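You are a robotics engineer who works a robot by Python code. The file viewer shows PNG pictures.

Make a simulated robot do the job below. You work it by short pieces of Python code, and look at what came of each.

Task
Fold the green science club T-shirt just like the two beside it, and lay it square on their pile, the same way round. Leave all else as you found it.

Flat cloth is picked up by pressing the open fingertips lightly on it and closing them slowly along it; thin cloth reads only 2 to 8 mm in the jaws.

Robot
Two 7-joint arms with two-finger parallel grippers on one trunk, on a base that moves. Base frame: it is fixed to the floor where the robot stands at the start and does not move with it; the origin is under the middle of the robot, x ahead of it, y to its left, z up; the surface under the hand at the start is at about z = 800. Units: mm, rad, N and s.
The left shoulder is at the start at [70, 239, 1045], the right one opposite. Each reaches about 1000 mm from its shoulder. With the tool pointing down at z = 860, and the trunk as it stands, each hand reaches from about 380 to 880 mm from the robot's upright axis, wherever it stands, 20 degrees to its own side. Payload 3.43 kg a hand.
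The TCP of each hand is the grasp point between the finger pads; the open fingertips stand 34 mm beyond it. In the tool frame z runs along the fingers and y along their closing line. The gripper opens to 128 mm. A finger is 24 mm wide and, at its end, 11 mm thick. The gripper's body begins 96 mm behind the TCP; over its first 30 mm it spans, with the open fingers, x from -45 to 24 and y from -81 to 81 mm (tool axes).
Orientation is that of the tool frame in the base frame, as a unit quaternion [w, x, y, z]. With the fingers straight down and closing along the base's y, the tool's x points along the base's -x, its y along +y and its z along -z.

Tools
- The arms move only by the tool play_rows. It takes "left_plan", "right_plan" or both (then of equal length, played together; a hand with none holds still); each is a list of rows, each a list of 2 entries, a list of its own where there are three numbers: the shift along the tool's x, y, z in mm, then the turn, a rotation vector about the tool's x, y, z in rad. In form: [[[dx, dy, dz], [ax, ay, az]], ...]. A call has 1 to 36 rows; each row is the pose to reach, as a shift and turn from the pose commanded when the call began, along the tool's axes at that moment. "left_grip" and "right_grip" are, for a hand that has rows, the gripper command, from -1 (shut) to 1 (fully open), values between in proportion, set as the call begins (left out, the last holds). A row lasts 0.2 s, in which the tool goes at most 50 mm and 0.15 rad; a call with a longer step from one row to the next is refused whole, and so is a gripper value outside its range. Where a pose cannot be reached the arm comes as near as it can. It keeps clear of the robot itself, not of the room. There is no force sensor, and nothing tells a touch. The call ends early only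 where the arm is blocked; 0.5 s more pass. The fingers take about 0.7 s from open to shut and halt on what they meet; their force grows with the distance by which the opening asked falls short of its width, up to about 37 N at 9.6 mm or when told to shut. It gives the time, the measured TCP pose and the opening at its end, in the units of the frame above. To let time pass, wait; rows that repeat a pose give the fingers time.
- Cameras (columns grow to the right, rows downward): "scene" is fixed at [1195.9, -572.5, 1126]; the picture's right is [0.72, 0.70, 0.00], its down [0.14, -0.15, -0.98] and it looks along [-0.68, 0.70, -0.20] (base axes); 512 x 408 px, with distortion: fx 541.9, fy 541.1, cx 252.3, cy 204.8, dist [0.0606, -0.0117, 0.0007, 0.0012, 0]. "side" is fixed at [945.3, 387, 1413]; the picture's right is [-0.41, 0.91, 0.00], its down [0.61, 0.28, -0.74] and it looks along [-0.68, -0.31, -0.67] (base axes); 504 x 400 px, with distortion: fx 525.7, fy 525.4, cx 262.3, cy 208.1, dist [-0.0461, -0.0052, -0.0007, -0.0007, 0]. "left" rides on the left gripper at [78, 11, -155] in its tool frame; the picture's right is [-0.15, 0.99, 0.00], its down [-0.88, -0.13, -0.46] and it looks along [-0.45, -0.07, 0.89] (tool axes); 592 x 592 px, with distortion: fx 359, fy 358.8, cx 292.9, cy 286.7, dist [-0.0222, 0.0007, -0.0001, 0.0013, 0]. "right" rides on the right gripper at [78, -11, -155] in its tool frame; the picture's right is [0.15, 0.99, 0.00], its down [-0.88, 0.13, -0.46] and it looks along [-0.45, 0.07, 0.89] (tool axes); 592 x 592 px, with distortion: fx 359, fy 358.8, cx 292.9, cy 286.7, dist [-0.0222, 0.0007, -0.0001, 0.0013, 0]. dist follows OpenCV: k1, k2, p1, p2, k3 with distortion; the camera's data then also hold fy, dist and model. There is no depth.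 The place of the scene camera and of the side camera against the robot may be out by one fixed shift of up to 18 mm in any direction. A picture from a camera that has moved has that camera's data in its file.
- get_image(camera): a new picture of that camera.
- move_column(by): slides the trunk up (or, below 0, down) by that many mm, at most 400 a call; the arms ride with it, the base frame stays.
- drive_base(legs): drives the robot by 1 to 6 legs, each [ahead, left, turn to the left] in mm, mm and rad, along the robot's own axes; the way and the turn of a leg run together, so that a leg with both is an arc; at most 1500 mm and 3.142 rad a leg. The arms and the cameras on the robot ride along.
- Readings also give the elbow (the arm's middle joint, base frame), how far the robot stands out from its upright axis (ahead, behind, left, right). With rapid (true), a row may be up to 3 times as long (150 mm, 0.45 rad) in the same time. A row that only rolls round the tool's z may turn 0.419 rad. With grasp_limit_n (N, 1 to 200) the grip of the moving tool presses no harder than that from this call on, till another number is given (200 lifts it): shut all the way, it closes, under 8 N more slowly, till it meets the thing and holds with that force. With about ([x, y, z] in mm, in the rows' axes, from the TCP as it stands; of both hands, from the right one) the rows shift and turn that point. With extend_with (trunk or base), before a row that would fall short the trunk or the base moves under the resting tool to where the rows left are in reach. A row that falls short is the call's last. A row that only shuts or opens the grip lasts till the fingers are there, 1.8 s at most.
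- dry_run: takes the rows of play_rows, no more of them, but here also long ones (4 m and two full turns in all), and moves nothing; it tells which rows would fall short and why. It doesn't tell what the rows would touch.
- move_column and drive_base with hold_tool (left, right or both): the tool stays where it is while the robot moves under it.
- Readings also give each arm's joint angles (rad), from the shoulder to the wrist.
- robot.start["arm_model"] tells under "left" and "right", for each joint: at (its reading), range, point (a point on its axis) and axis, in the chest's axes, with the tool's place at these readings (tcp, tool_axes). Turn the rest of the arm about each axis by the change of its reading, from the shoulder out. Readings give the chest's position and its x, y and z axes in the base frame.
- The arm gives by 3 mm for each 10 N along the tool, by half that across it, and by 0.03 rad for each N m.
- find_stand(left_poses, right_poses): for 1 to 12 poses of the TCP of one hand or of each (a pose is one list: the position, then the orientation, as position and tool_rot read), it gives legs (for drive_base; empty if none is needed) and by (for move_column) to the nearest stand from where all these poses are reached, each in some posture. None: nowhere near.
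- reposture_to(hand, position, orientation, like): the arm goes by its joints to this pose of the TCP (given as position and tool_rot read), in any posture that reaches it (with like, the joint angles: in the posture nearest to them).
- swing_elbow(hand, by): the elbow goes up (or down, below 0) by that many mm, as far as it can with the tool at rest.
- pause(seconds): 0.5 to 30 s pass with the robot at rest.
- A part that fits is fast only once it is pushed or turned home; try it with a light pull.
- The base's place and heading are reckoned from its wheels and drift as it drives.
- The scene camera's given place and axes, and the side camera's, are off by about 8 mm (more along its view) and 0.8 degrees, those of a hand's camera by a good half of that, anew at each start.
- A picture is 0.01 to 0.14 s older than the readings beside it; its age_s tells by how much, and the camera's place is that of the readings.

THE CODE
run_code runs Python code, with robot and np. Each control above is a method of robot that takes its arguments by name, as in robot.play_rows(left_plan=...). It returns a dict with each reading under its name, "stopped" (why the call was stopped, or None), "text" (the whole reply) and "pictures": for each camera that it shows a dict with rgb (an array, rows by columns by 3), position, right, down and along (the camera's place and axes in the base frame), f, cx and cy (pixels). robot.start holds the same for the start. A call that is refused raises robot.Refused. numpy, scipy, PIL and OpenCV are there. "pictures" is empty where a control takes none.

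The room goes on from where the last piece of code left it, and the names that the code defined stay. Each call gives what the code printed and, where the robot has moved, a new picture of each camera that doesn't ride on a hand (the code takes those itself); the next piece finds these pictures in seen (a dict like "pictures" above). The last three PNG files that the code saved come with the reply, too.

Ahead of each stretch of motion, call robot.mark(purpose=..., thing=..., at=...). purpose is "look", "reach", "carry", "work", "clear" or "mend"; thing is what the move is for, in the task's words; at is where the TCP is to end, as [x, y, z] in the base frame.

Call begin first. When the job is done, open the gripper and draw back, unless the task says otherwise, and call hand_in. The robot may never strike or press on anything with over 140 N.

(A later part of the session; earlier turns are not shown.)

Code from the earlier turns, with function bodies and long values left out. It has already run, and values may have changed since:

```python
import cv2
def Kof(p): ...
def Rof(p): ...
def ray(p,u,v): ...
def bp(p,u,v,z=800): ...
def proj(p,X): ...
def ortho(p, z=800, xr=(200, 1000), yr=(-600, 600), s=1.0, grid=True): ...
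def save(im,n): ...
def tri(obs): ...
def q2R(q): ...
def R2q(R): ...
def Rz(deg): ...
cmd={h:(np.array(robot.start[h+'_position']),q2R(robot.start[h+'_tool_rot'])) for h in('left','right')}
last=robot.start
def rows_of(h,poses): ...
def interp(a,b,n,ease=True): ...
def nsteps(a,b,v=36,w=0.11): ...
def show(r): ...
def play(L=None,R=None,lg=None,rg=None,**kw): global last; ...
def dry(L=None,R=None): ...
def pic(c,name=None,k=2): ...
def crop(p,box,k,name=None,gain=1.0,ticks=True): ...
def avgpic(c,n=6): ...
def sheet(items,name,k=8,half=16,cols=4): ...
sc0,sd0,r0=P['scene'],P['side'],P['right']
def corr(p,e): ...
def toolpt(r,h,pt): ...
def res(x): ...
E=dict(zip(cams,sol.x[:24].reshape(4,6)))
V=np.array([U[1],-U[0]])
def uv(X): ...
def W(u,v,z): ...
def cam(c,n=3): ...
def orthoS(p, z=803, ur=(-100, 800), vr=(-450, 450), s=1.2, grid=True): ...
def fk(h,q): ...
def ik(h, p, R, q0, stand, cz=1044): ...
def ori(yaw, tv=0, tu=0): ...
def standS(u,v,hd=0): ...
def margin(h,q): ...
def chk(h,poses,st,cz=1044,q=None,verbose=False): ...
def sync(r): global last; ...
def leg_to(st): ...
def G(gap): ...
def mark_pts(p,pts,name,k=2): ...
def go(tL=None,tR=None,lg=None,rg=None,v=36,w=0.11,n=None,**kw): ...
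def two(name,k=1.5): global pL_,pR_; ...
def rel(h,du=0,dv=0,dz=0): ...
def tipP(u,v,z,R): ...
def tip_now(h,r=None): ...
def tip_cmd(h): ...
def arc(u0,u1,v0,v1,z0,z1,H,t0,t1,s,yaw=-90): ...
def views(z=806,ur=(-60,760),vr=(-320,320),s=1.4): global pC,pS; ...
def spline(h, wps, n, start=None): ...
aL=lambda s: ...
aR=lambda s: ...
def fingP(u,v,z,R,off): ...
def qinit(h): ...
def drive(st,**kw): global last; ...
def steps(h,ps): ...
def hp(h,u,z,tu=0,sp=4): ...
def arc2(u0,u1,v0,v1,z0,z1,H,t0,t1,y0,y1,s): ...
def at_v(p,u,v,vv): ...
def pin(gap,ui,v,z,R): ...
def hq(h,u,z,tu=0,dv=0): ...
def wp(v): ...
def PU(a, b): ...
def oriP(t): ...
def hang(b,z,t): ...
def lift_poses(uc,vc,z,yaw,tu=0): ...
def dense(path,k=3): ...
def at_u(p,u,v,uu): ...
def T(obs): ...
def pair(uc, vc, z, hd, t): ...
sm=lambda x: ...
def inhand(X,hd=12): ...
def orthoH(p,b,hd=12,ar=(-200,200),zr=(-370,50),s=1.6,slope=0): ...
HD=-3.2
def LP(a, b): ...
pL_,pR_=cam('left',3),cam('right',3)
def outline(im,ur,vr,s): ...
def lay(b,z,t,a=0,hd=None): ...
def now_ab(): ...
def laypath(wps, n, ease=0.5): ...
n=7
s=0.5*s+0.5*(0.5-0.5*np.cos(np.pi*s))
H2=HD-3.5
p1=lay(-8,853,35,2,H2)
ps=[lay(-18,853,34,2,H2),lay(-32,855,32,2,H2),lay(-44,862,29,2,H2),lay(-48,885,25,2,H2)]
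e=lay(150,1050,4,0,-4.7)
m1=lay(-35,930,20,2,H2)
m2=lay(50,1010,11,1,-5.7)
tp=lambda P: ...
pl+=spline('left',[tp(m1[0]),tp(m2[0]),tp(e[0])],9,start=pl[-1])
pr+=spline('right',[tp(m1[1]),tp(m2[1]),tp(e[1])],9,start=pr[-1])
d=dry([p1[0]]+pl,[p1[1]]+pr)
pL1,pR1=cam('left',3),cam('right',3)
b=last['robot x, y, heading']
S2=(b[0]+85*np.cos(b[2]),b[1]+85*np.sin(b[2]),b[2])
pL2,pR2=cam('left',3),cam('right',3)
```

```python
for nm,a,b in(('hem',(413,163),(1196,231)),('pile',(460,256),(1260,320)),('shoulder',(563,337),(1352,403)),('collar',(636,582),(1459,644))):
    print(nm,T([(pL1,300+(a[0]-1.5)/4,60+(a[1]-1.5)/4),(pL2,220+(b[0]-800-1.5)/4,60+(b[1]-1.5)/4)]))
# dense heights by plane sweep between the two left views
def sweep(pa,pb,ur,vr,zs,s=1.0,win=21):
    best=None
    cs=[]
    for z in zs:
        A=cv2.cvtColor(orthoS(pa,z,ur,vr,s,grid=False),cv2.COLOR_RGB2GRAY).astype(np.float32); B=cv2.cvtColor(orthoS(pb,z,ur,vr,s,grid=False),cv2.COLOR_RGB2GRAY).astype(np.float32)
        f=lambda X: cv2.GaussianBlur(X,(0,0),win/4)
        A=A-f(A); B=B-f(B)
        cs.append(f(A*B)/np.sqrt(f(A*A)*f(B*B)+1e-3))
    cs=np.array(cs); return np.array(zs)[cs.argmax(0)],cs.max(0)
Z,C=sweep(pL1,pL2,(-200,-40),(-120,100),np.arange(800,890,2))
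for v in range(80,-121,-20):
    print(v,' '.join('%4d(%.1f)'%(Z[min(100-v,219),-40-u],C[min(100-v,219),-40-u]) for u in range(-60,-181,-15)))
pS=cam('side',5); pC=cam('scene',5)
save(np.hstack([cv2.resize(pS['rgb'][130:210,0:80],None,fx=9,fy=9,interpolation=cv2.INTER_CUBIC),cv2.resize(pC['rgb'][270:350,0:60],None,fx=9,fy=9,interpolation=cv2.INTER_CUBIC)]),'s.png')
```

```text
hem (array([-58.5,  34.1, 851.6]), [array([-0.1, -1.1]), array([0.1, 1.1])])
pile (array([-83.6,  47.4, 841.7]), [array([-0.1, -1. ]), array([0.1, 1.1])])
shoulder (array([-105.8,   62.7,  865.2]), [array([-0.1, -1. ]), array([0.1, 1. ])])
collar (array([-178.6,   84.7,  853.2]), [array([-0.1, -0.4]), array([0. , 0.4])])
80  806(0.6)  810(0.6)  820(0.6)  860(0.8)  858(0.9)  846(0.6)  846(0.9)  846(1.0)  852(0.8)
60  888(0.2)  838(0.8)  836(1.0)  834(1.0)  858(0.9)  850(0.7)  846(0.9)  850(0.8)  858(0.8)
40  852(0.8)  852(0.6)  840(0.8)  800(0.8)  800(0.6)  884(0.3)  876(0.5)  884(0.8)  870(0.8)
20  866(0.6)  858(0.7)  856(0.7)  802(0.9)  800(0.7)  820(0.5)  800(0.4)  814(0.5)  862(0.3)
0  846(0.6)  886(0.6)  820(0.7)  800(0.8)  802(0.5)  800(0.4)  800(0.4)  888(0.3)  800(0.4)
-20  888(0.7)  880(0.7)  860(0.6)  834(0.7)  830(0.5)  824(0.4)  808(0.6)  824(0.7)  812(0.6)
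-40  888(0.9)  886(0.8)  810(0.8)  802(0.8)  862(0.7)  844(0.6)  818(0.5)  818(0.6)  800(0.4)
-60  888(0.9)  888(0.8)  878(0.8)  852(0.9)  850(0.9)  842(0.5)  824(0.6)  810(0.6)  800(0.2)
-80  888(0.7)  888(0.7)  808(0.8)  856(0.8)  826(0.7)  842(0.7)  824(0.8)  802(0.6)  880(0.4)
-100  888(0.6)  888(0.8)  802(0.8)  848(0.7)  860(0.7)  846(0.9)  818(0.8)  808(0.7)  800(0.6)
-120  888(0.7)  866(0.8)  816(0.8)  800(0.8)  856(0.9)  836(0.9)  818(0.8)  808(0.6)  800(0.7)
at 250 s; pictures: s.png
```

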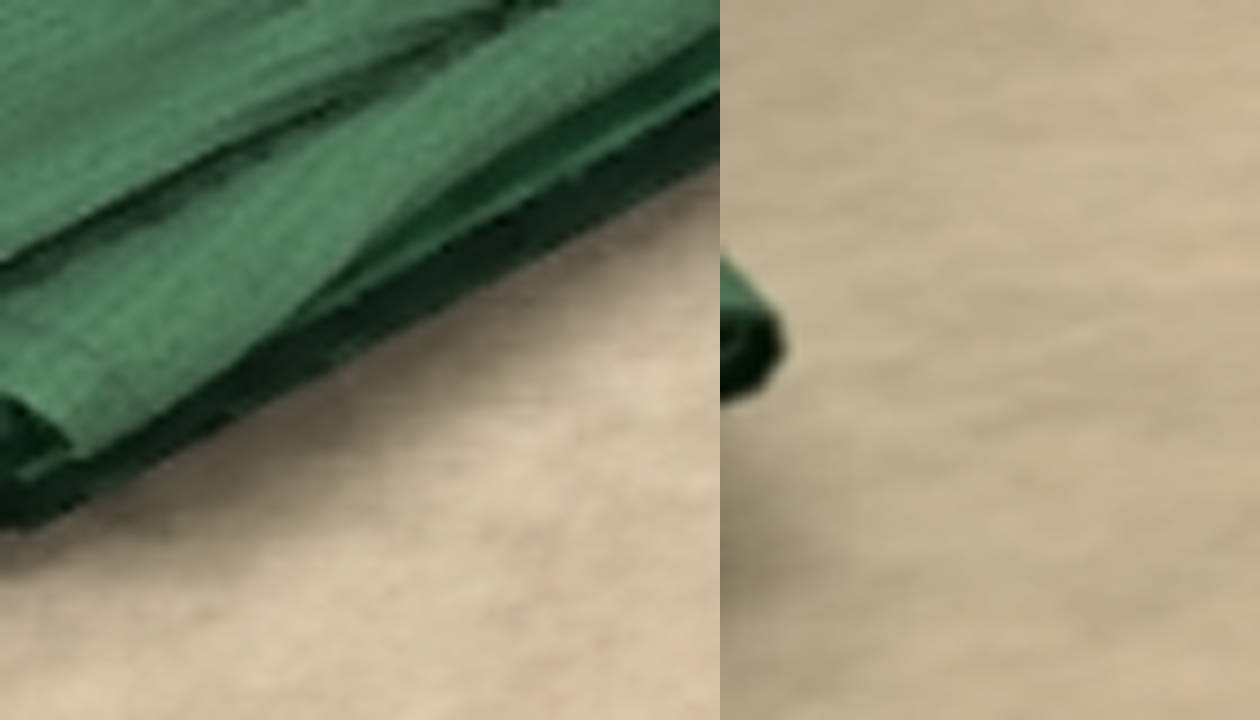

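```python
for px in((7,308),(0,297.5),(0,314.5)): print(px,at_v(pC,*px,27))
print(T([(pC,7,308),(pS,8.5,180),(pL2,220+(396-1.5)/4,60+(231-1.5)/4)]))
print(T([(pC,7,308),(pS,8.5,180)]))
for px in((8.5,180),(0,173.5),(0,159),(2,183)): print(px,at_v(pS,*px,27))
```

```text
(7, 308) [-70.3  27.  842.3]
(0, 297.5) [-77.7  27.  858.7]
(0, 314.5) [-79.3  27.  835.4]
(array([-63.5,  30.6, 842.9]), [array([ 6.3, -0.8]), array([-2.2,  0.3]), array([-3.4,  7.1])])
(array([-68.7,  24.1, 839.4]), [array([0.9, 1.1]), array([-0.2, -1.1])])
(8.5, 180) [-62.9  27.  841.5]
(0, 173.5) [-84.5  27.  846.2]
(0, 159) [-62.   27.  887.2]
(2, 183) [-92.5  27.  821. ]
at 250 s; pictures: none, as the robot has not moved
```

```python
Rp=oriP(0)
pl=spline('left',[(-70,-28,960,oriP(2)),(-44,-28,885,Rp),(-42,-28,832,Rp)],9)
print(steps('left',pl)); d=dry(pl,None)
if 'every row' in d['text']:
    robot.mark(purpose='reach',thing='under half of the green T-shirt',at=[float(x) for x in pl[-1][0]])
    play(pl,None,G(70))
    print(tip_now('left'))
    pL_=cam('left',3); pS=cam('side',3)
    save(np.hstack([cv2.resize(pL_['rgb'][100:460],None,fx=2,fy=2,interpolation=cv2.INTER_CUBIC),cv2.resize(pS['rgb'][40:220,0:150],None,fx=4,fy=4,interpolation=cv2.INTER_CUBIC)]),'h.png')
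```

```text
(np.float64(32.2), 0.014)
every row is in reach
stopped None t 251.9
left [457.8, -272.6, 866.4] err [ 1.5 -0.8  0.4] 0.009 gap 69.4 q [1.37, 0.489, -1.876, 1.461, 1.422, -1.154, -0.578] elb [324.9, 10.7, 1244.4]
right [397.4, -547.6, 1084.9] err [ 1.1  0.  -0.6] 0.006 gap 30.2 q [1.691, 0.483, -1.777, 1.682, -1.553, 1.388, -0.346] elb [158.1, -798.6, 1375.3]
chest [-200.3, -300.0, 1332.6] base [-207.5, -300.3, -0.212]
[-42.7 -26.4 832.4]
at 252 s; pictures: scene, side, h.png
```

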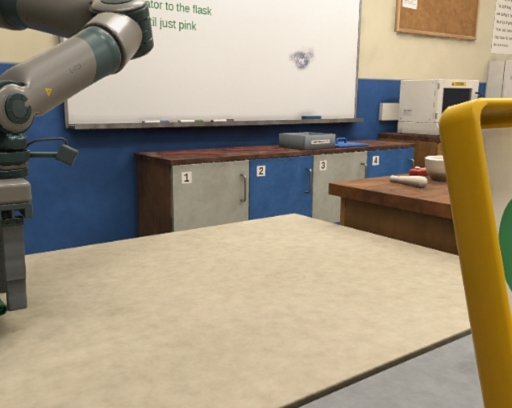

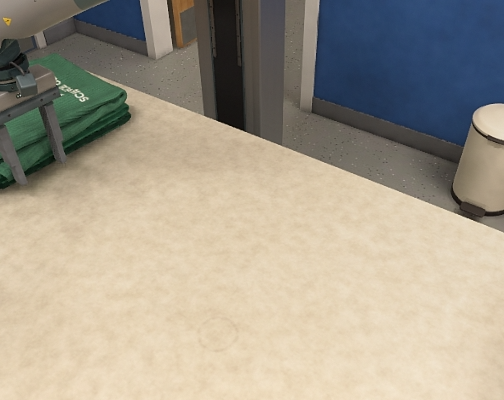

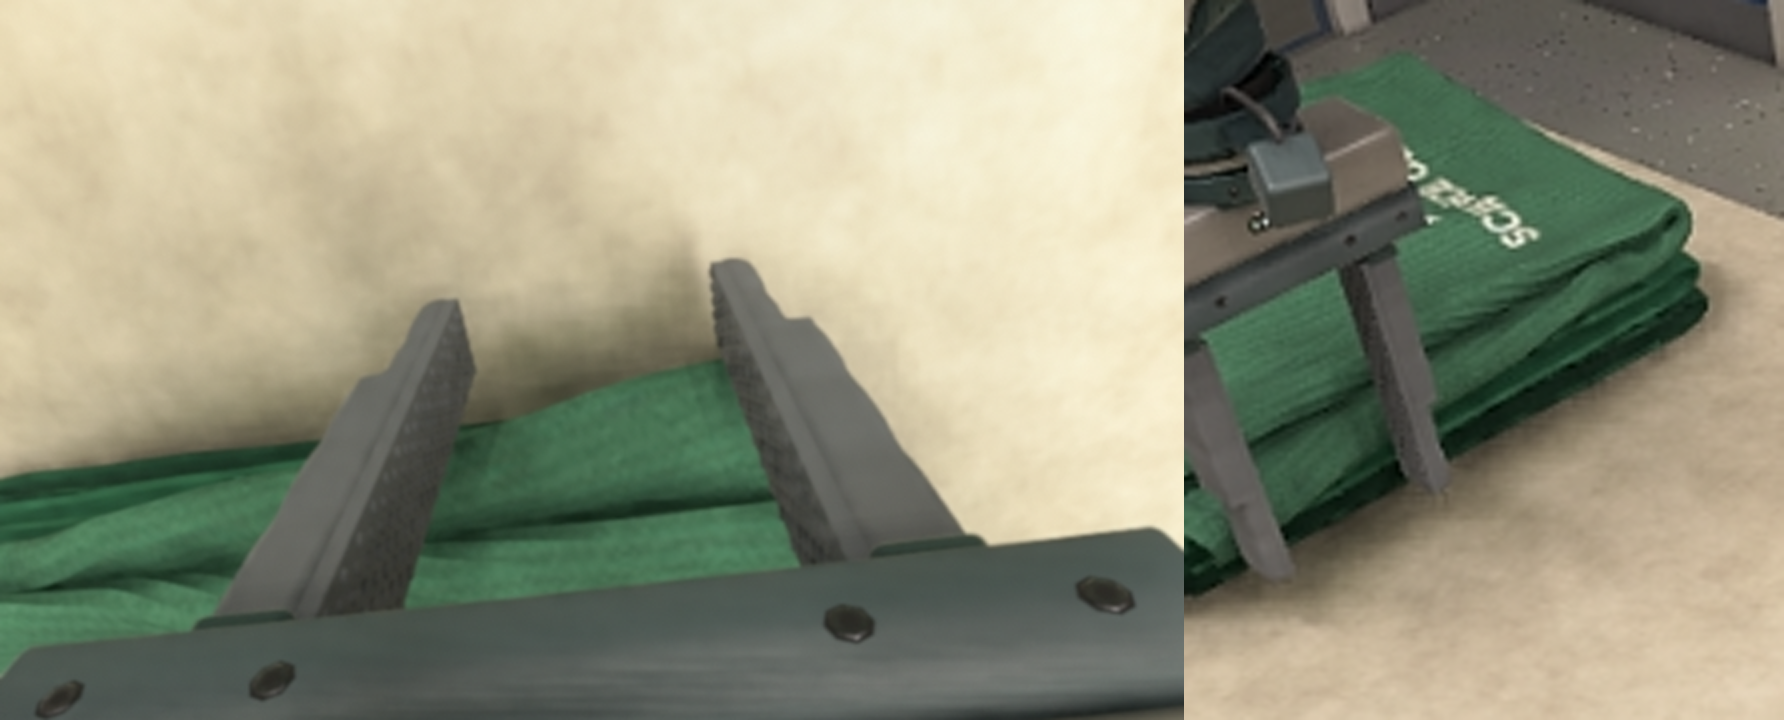

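```python
pl=spline('left',[(-68,-30,833.5,Rp),(-86,-31.5,836,Rp)],7)
robot.mark(purpose='work',thing='under half of the green T-shirt',at=[float(x) for x in pl[-1][0]])
play(pl,None)
print(tip_now('left'))
pL_=cam('left',3); pS=cam('side',3); pR_=cam('right',3)
save(np.hstack([cv2.resize(pL_['rgb'][100:460],None,fx=2,fy=2,interpolation=cv2.INTER_CUBIC),cv2.resize(pS['rgb'][40:220,0:150],None,fx=4,fy=4,interpolation=cv2.INTER_CUBIC)]),'h.png')
ur,vr=(-440,-20),(-340,140)
save(np.hstack([outline(orthoS(p,855,ur,vr,1.8),ur,vr,1.8) for p in(pR2,pR_)]),'o2.png')
```

```text
stopped None t 253.8
left [446.8, -313.6, 869.8] err [ 1.   1.1 -0.2] 0.011 gap 69.4 q [1.372, 0.41, -1.876, 1.44, 1.422, -1.168, -0.52] elb [331.3, -25.0, 1245.1]
right [397.3, -547.3, 1084.9] err [ 1.   0.3 -0.6] 0.006 gap 30.2 q [1.688, 0.482, -1.778, 1.681, -1.557, 1.386, -0.346] elb [159.3, -798.9, 1373.2]
chest [-200.6, -300.9, 1336.1] base [-207.5, -300.3, -0.212]
[-84.8 -30.6 835.8]
at 254 s; pictures: scene, side, h.png, o2.png
```

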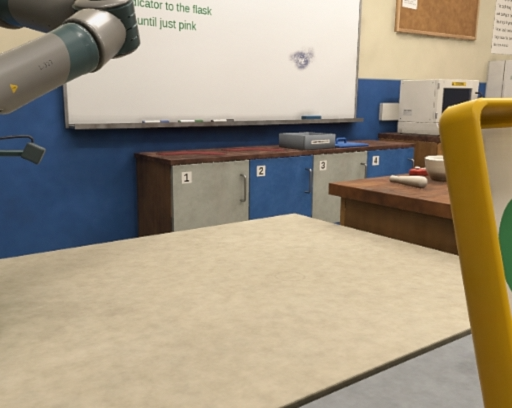

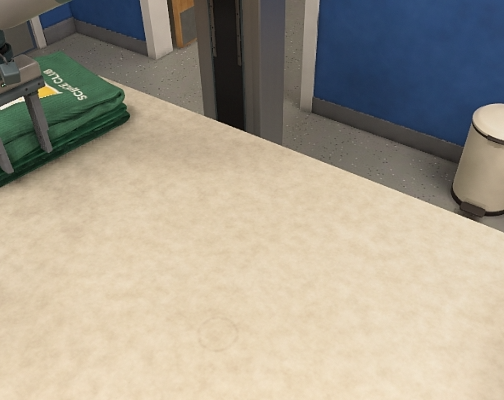

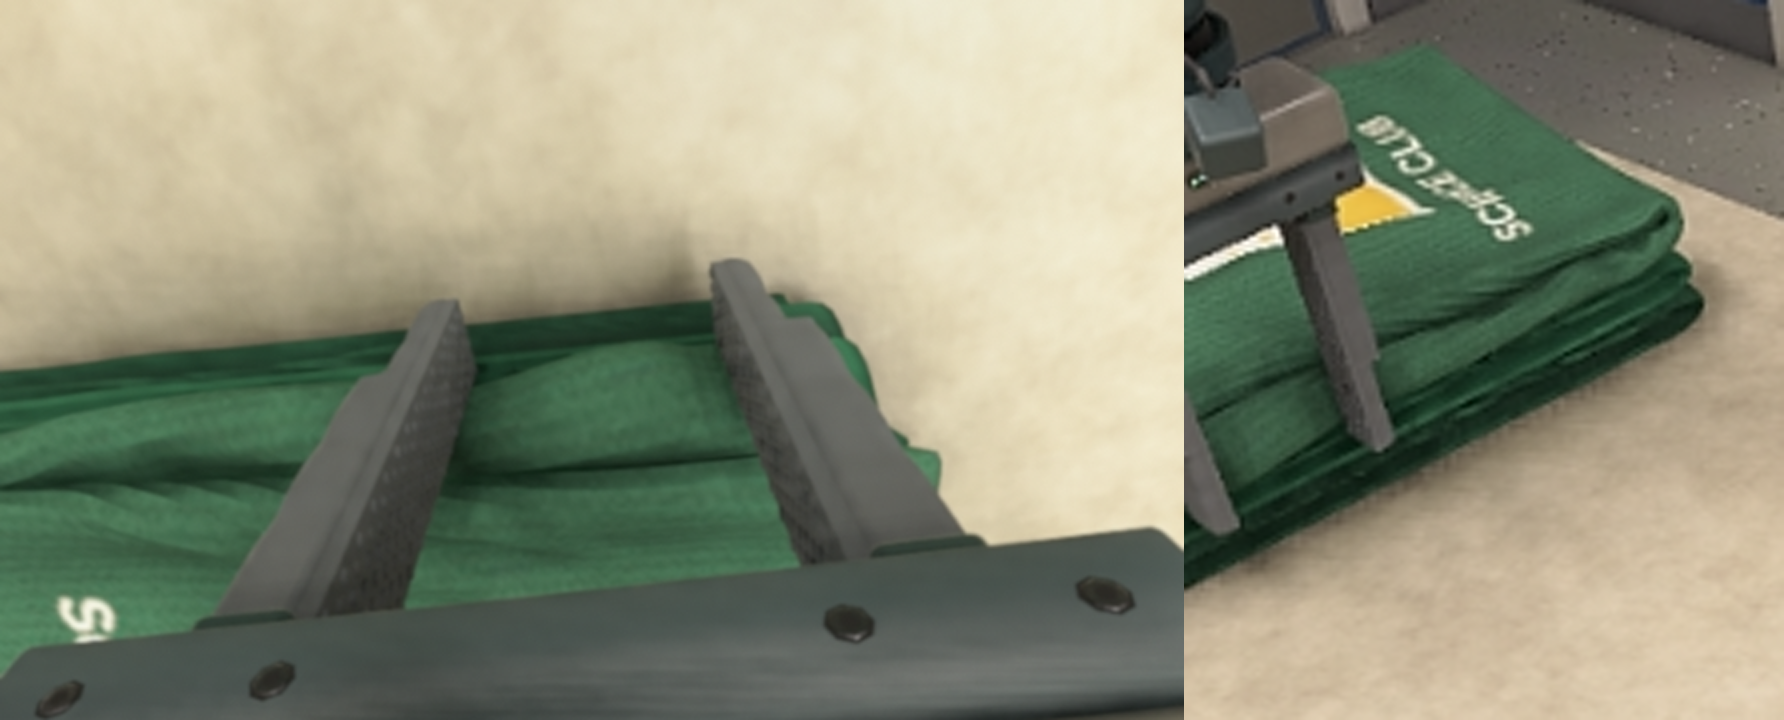

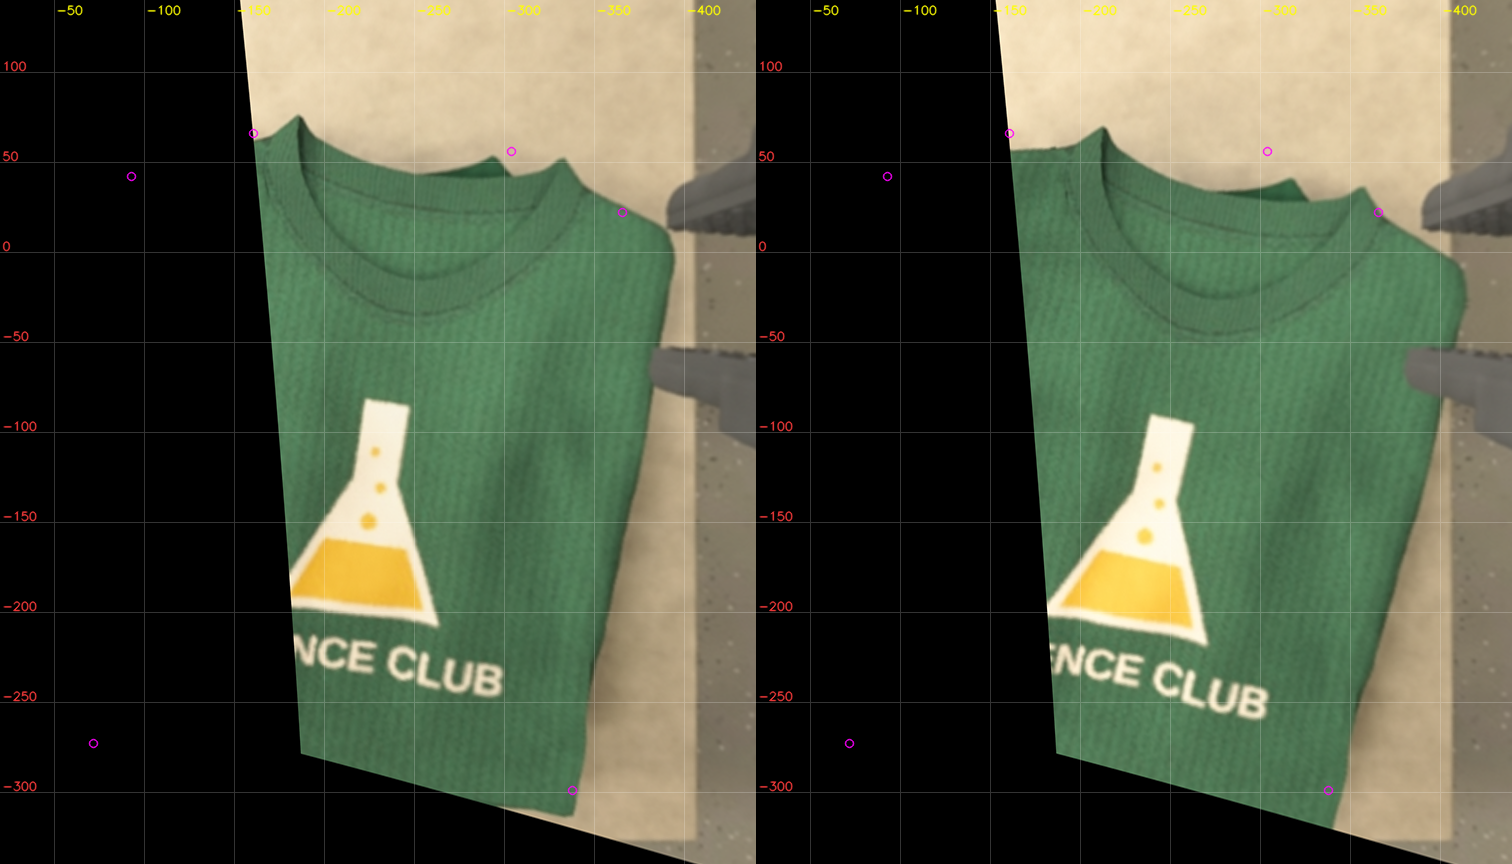

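```python
p0=corr(sd0,E['side']) if np.linalg.norm(np.array(sd0['position'])-np.array(pS['position']))>1 else sd0
ur,vr=(-200,0),(-330,60)
save(np.hstack([orthoS(p0,803,ur,vr,2.2),orthoS(pS,803,ur,vr,2.2),orthoS(pL_,803,ur,vr,2.2),orthoS(pL_,830,ur,vr,2.2)]),'o2.png')
save(np.hstack([cv2.resize(p['rgb'][80:200,0:150],None,fx=6,fy=6,interpolation=cv2.INTER_CUBIC) for p in(p0,pS)]),'s.png')
```

```text
at 254 s; pictures: o2.png, s.png
```

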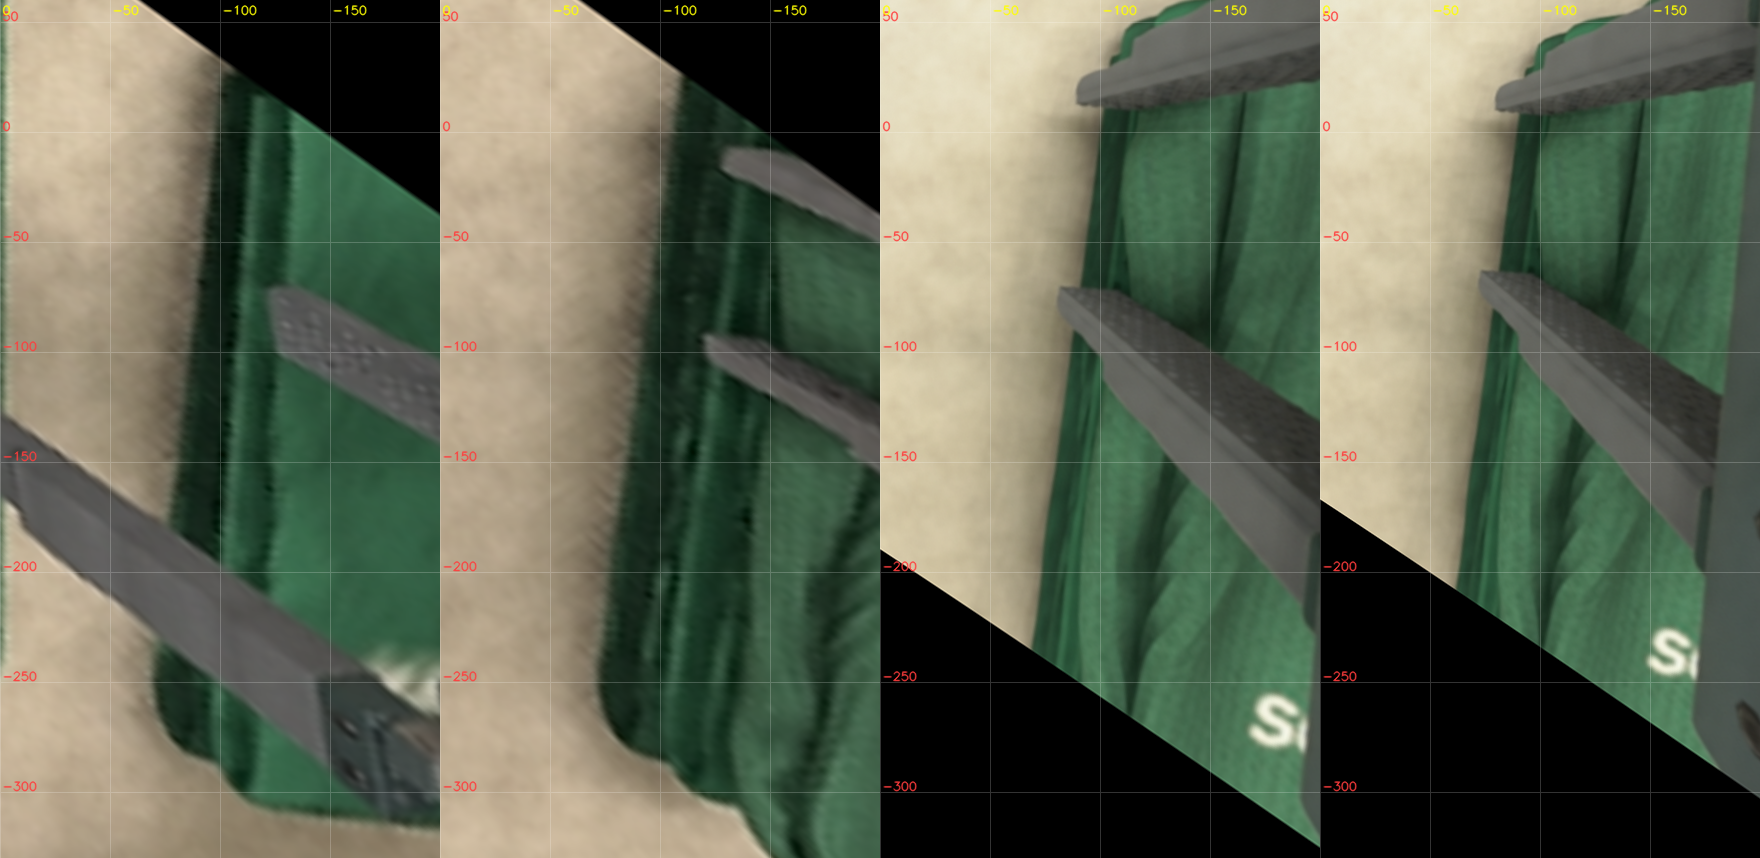

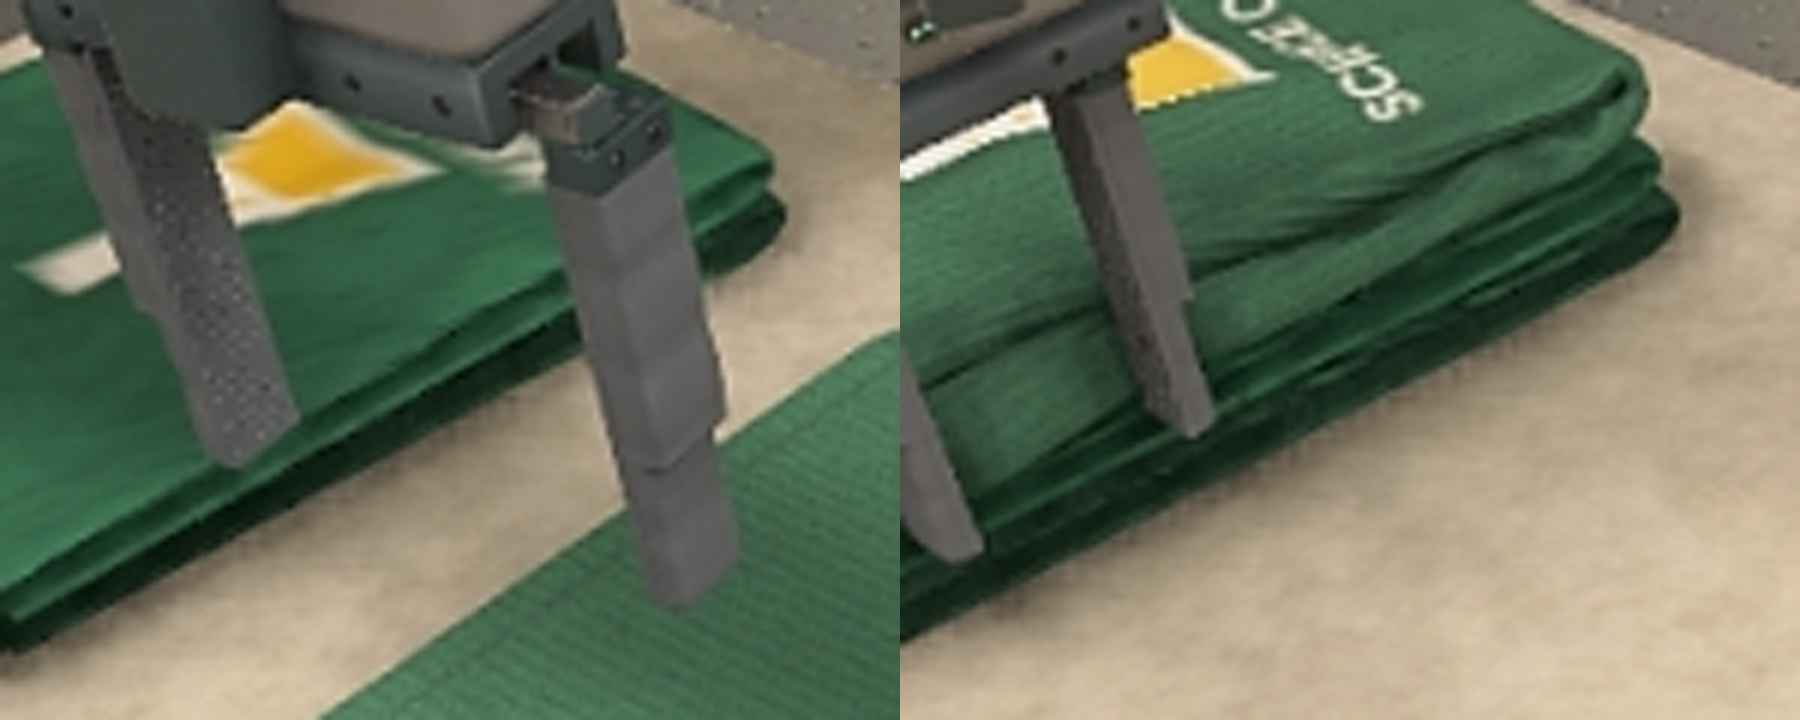

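```python
Rs=ori(-90,-8,0)
pl=spline('left',[(-70,-30,840,Rp),(-68,-22,885,Rp),(-110,20,915,ori(-92,-4,0)),(-160,52,900,Rs)],11)
print(steps('left',pl)); d=dry(pl,None)
if 'every row' in d['text']:
    robot.mark(purpose='reach',thing='top half of the green T-shirt, left shoulder',at=[float(x) for x in pl[-1][0]])
    play(pl[:2],None)
    play(pl[2:],None,G(42))
    print(tip_now('left'))
    pL_=cam('left',3); pS=cam('side',3); pR_=cam('right',3)
    save(np.hstack([cv2.resize(pL_['rgb'][100:460],None,fx=2,fy=2,interpolation=cv2.INTER_CUBIC),cv2.resize(pS['rgb'][40:220,0:150],None,fx=4,fy=4,interpolation=cv2.INTER_CUBIC)]),'h.png')
    ur,vr=(-240,-40),(-100,120)
    save(np.hstack([orthoS(pL_,853,ur,vr,3),orthoS(pR_,853,ur,vr,3)]),'o2.png')
```

```text
(np.float64(25.1), 0.027)
every row is in reach
stopped None t 255.1
left [452.2, -299.3, 879.5] err [ 1.  -0.8 -1.3] 0.008 gap 69.4 q [1.384, 0.447, -1.868, 1.463, 1.428, -1.176, -0.539] elb [328.8, -10.1, 1252.5]
right [397.2, -548.0, 1084.9] err [ 0.9 -0.4 -0.6] 0.006 gap 30.2 q [1.688, 0.482, -1.778, 1.681, -1.557, 1.386, -0.346] elb [159.3, -798.9, 1373.2]
chest [-199.7, -300.2, 1334.9] base [-207.5, -300.4, -0.212]
stopped None t 257.7
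left [521.8, -401.8, 932.1] err [ 0.8  0.1 -1.6] 0.011 gap 41.4 q [1.398, 0.082, -1.747, 0.782, 1.679, -1.412, -0.838] elb [323.8, -165.2, 1255.4]
right [397.0, -548.0, 1085.0] err [ 0.7 -0.4 -0.5] 0.003 gap 30.2 q [1.688, 0.483, -1.778, 1.684, -1.557, 1.386, -0.344] elb [159.3, -798.9, 1373.2]
chest [-199.6, -300.5, 1334.9] base [-207.5, -300.3, -0.212]
[-159.8   52.8  898.4]
at 258 s; pictures: scene, side, h.png, o2.png
```

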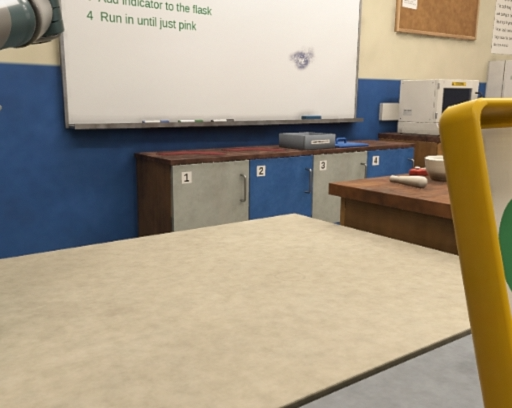

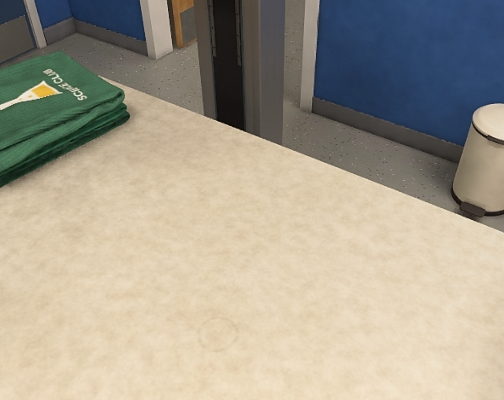

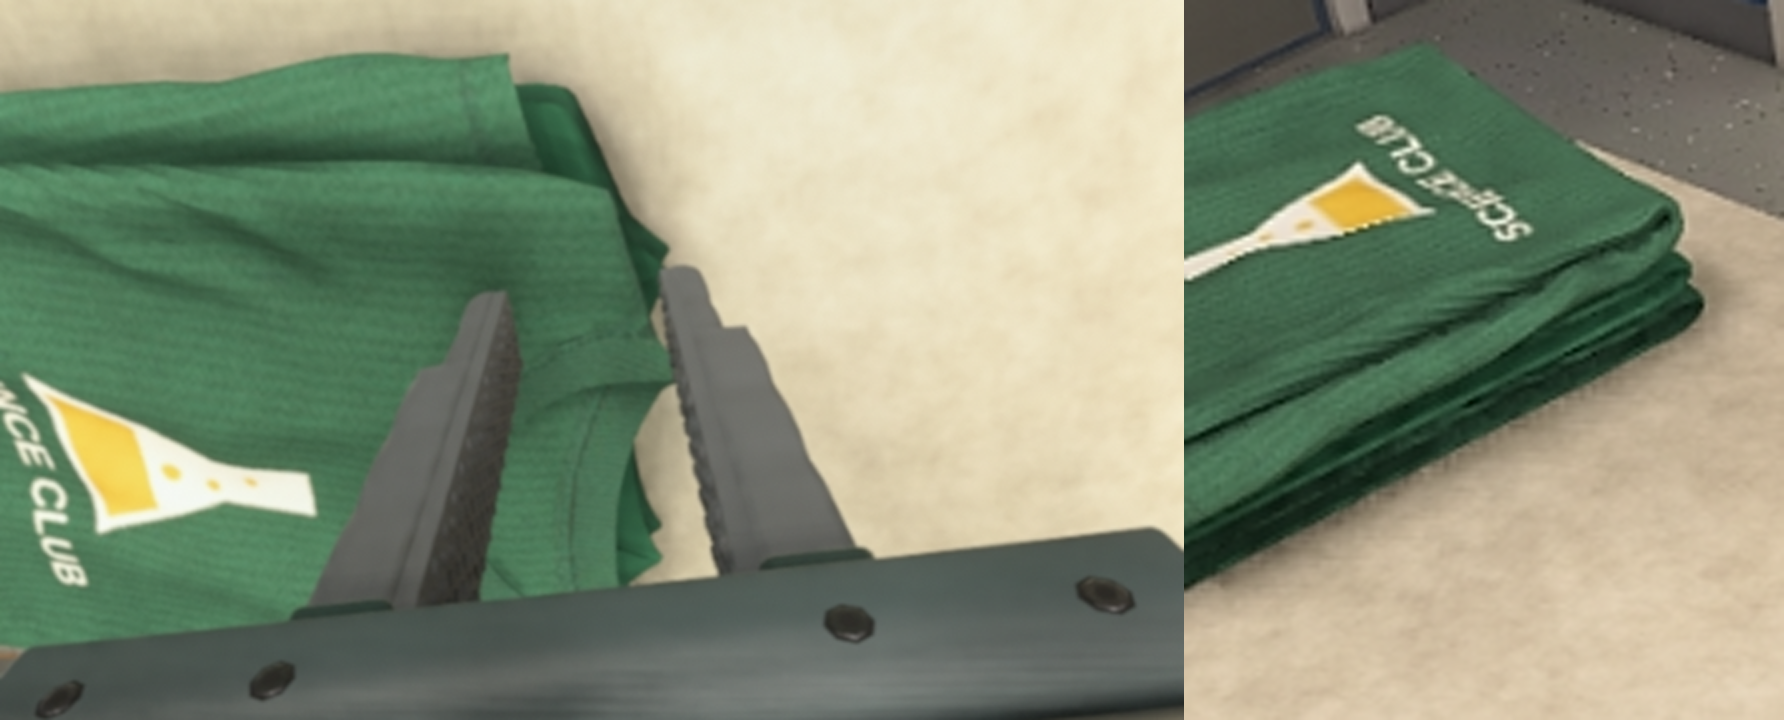

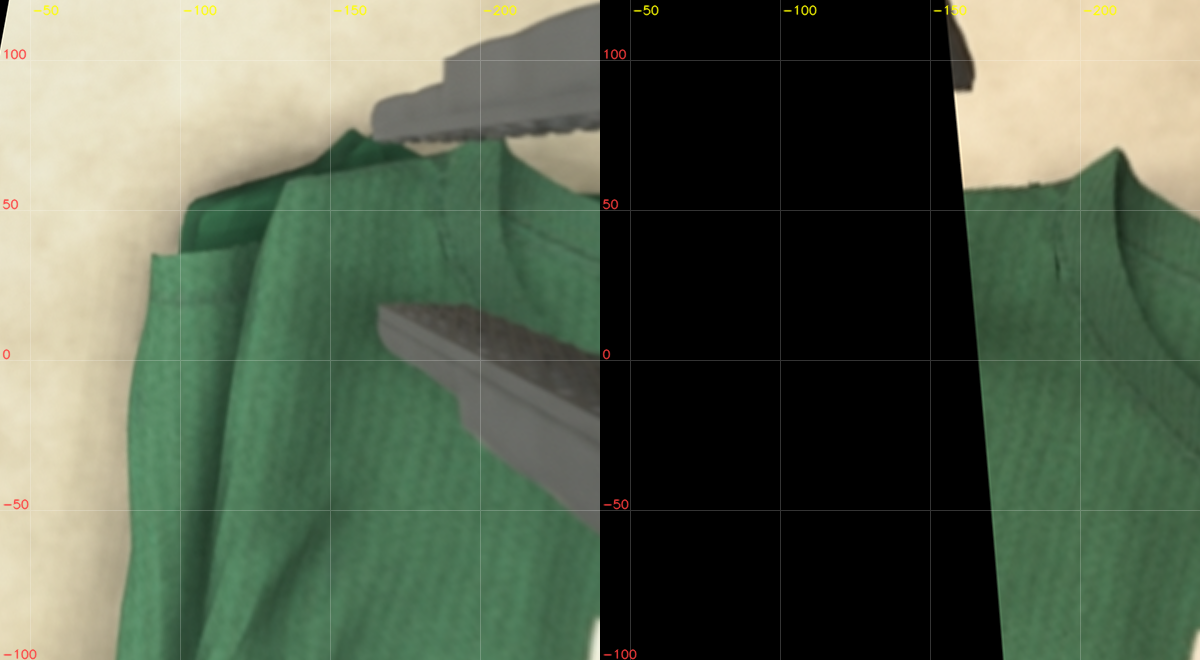

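```python
Rs=ori(-90,-13,0)
sgn=np.sign(Rs.apply([0,1,0])[:2]@V); print(sgn)
def pinV(gap,u,vi,z,R): return fingP(u,vi-5.5,z,R,-sgn*(gap/2+5.5))   # vi: inner face of the finger nearer the robot
US=-156
t0=pinV(42,US,30,852,Rs)
pl=interp(cmd['left'],t0,5)
d=dry(pl+[pinV(5,US,41,844,Rs),pinV(5,US+42,43,870,ori(-86,-13,0))],None)
if 'every row' in d['text']:
    robot.mark(purpose='reach',thing='top half of the green T-shirt, left shoulder',at=[float(x) for x in t0[0]])
    play(pl,None)
    g=last['left_finger_gap']; print([(np.r_[uv(toolpt(last,'left',[0,s*(g/2+5.5),34])),toolpt(last,'left',[0,s*(g/2+5.5),34])[2]]).round(1) for s in(-1,1)])
    pL_=cam('left',3); pR_=cam('right',3)
    save(np.hstack([cv2.resize(pL_['rgb'][140:380,150:450],None,fx=3,fy=3,interpolation=cv2.INTER_CUBIC),cv2.resize(pR_['rgb'][0:180,290:530],None,fx=4,fy=4,interpolation=cv2.INTER_CUBIC)]),'h.png')
```

```text
1.0
left hand would fall short: row 5 (row 5: the arm is stretched; short by 5.0 mm and 0.0 rad; another posture of the arm reaches the last pose; with extend_with the robot looks for a place from which the rows are in reach)
at 258 s; pictures: scene, side
```

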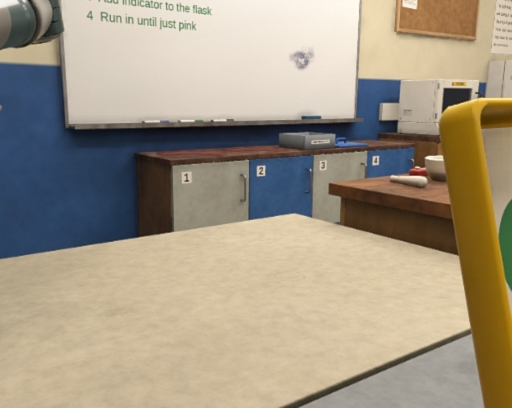

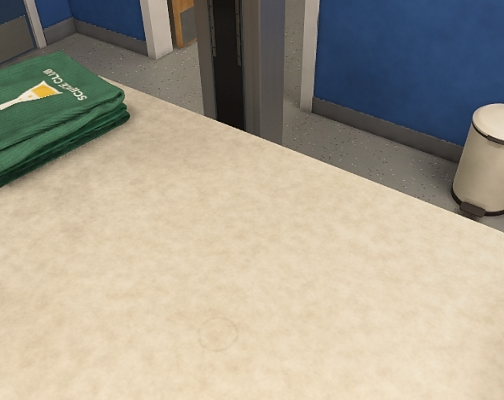

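```python
robot.mark(purpose='reach',thing='top half of the green T-shirt, left shoulder',at=[float(x) for x in t0[0]])
r=robot.move_column(by=-140,hold_tool='both'); sync(r)
pl=interp(cmd['left'],t0,5)
d=dry(pl+[pinV(5,US,41,844,Rs),pinV(5,US+42,43,870,ori(-86,-13,0))],None)
if 'every row' in d['text']:
    play(pl,None)
    g=last['left_finger_gap']; print([(np.r_[uv(toolpt(last,'left',[0,s*(g/2+5.5),34])),toolpt(last,'left',[0,s*(g/2+5.5),34])[2]]).round(1) for s in(-1,1)])
    pL_=cam('left',3); pR_=cam('right',3)
    save(np.hstack([cv2.resize(pL_['rgb'][140:380,150:450],None,fx=3,fy=3,interpolation=cv2.INTER_CUBIC),cv2.resize(pR_['rgb'][0:180,290:530],None,fx=4,fy=4,interpolation=cv2.INTER_CUBIC)]),'h.png')
```

```text
stopped None t 260.4
left [522.2, -401.6, 932.5] err [0. 0. 0.] 0.0 gap 41.4 q [1.595, 0.14, -1.719, 0.923, 1.778, -1.562, -0.757] elb [338.5, -142.4, 1201.9]
right [397.2, -548.1, 1085.1] err [0. 0. 0.] 0.0 gap 30.2 q [1.871, 0.476, -1.681, 1.628, -1.375, 1.559, -0.401] elb [147.7, -791.2, 1310.1]
chest [-200.8, -300.9, 1196.1] base [-207.5, -300.3, -0.212]
every row is in reach
stopped None t 262.2
left [522.4, -399.5, 880.3] err [-0.4 -1.4  1.1] 0.007 gap 41.4 q [1.503, 0.073, -1.712, 0.744, 1.773, -1.588, -0.855] elb [331.0, -169.6, 1160.4]
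right [397.1, -548.2, 1084.7] err [-0.1 -0.1 -0.4] 0.0 gap 30.2 q [1.869, 0.476, -1.681, 1.628, -1.377, 1.559, -0.4] elb [147.7, -791.2, 1310.1]
chest [-200.9, -301.0, 1196.2] base [-207.5, -300.3, -0.212]
[array([-157.4,   24.7,  852.9]), array([-157.2,   75.8,  841.4])]
at 262 s; pictures: scene, side, h.png
```

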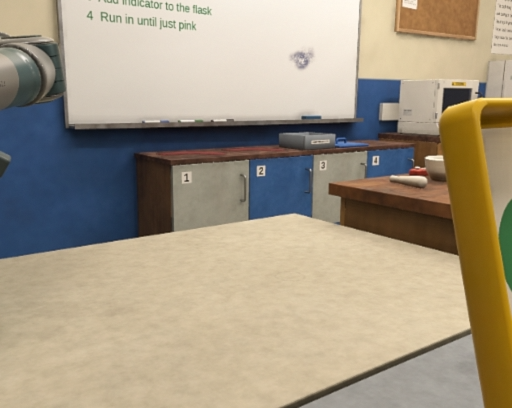

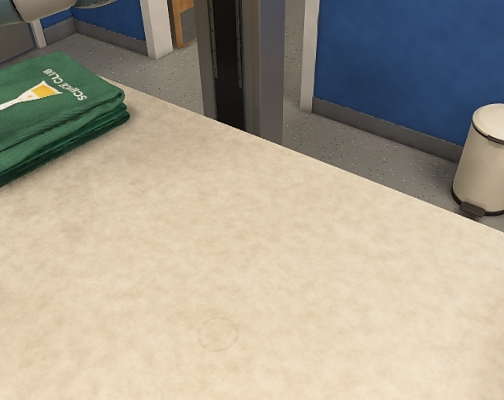

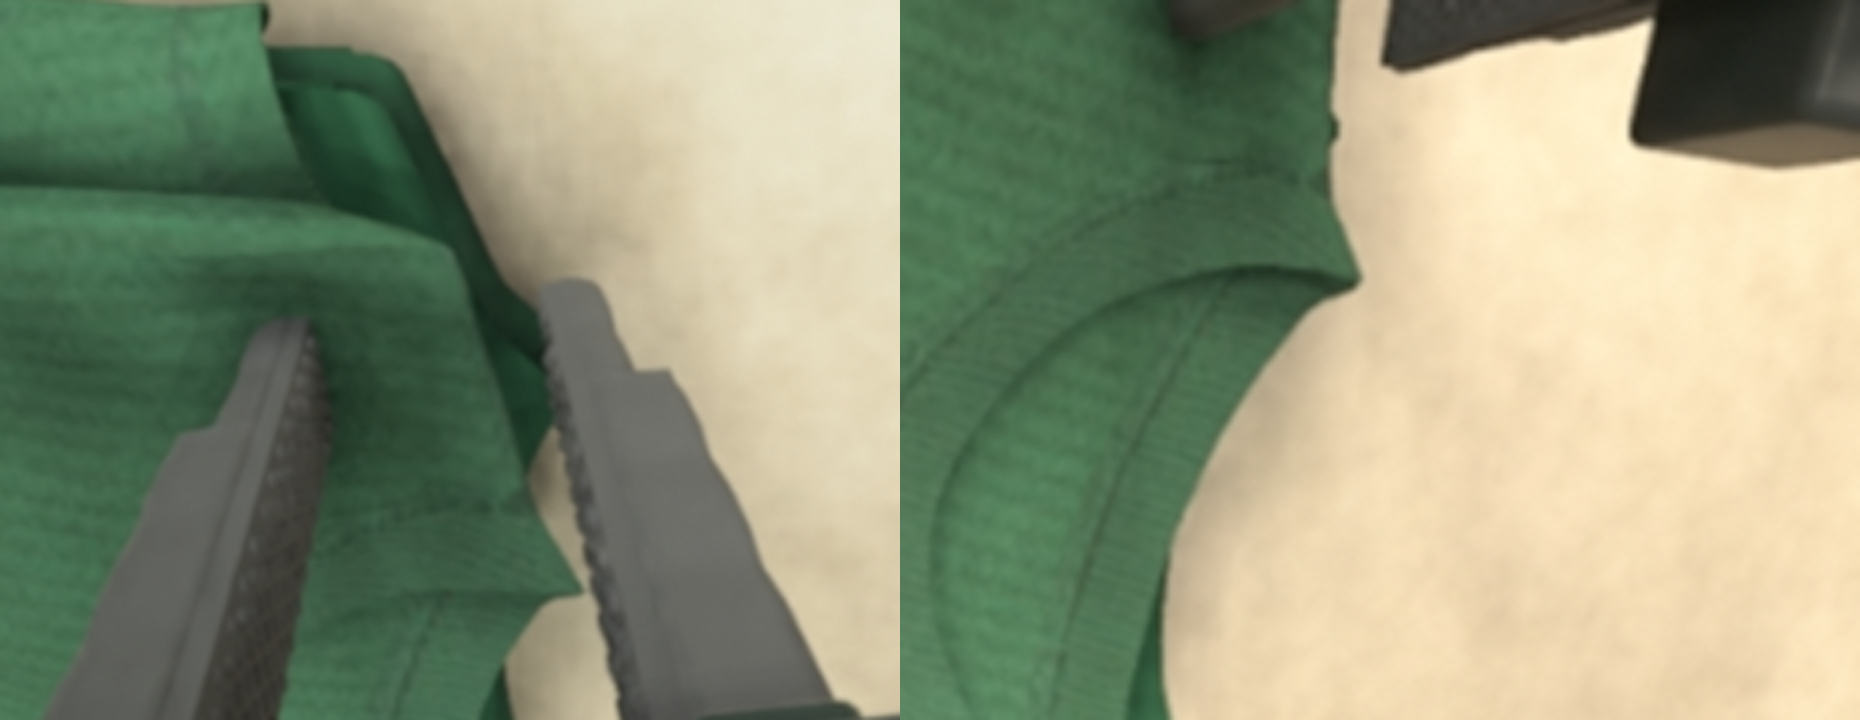

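```python
for z in(835,840,845,850,855):
    print(z,uv(bp(pL_,150+490/3,140+370/3,z)).round(1),uv(bp(pR_,290+435/4,40/4,z)).round(1),'| finger',uv(bp(pL_,150+543/3,140+290/3,z)).round(1),uv(bp(pR_,290+484/4,63/4,z)).round(1))
```

```text
835 [-165.5   61.8] [-165.1   60.8] | finger [-149.4   74. ] [-168.4   73.2]
840 [-163.3   62.9] [-166.1   59.2] | finger [-147.7   74.8] [-169.3   71.5]
845 [-161.1   64. ] [-167.1   57.7] | finger [-145.9   75.6] [-170.3   69.8]
850 [-159.    65.1] [-168.1   56.2] | finger [-144.2   76.4] [-171.2   68.2]
855 [-156.8   66.3] [-169.1   54.6] | finger [-142.4   77.2] [-172.2   66.5]
at 262 s; pictures: none, as the robot has not moved
```

```python
for g,vi,z in((32,30,845.6),(21,33,845.4),(11,37,845)):
    play([pinV(g,US,vi,z,Rs)],None,G(g))
pL_=cam('left',3); pR_=cam('right',3)
save(np.hstack([cv2.resize(pL_['rgb'][140:380,150:450],None,fx=3,fy=3,interpolation=cv2.INTER_CUBIC),cv2.resize(pR_['rgb'][0:180,290:530],None,fx=4,fy=4,interpolation=cv2.INTER_CUBIC)]),'h.png')
```

```text
stopped None t 263.1
left [516.8, -397.9, 876.8] err [-1.2 -0.5  2.9] 0.007 gap 31.3 q [1.499, 0.089, -1.712, 0.782, 1.77, -1.58, -0.833] elb [331.0, -166.5, 1159.1]
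right [394.6, -547.1, 1084.4] err [-2.6  1.  -0.7] 0.0 gap 30.2 q [1.869, 0.476, -1.681, 1.628, -1.377, 1.559, -0.4] elb [147.7, -791.2, 1310.1]
chest [-201.0, -301.1, 1196.2] base [-207.5, -300.4, -0.212]
stopped None t 264.0
left [514.4, -396.8, 876.4] err [-1.3  0.2  1.5] 0.009 gap 18.9 q [1.499, 0.096, -1.71, 0.799, 1.77, -1.581, -0.822] elb [332.1, -160.6, 1163.3]
right [394.5, -547.0, 1084.4] err [-2.7  1.1 -0.7] 0.0 gap 30.2 q [1.869, 0.476, -1.681, 1.628, -1.377, 1.559, -0.401] elb [147.7, -791.2, 1310.1]
chest [-201.1, -301.0, 1196.2] base [-207.5, -300.3, -0.212]
stopped None t 264.8
left [513.7, -395.7, 876.9] err [-1.1  1.1  1.2] 0.008 gap 11.1 q [1.501, 0.098, -1.71, 0.805, 1.77, -1.583, -0.819] elb [331.6, -160.5, 1163.5]
right [394.6, -546.9, 1084.4] err [-2.6  1.2 -0.7] 0.0 gap 30.2 q [1.869, 0.476, -1.681, 1.628, -1.377, 1.559, -0.401] elb [147.7, -791.2, 1310.1]
chest [-201.0, -300.9, 1196.2] base [-207.5, -300.3, -0.212]
at 265 s; pictures: scene, side, h.png
```

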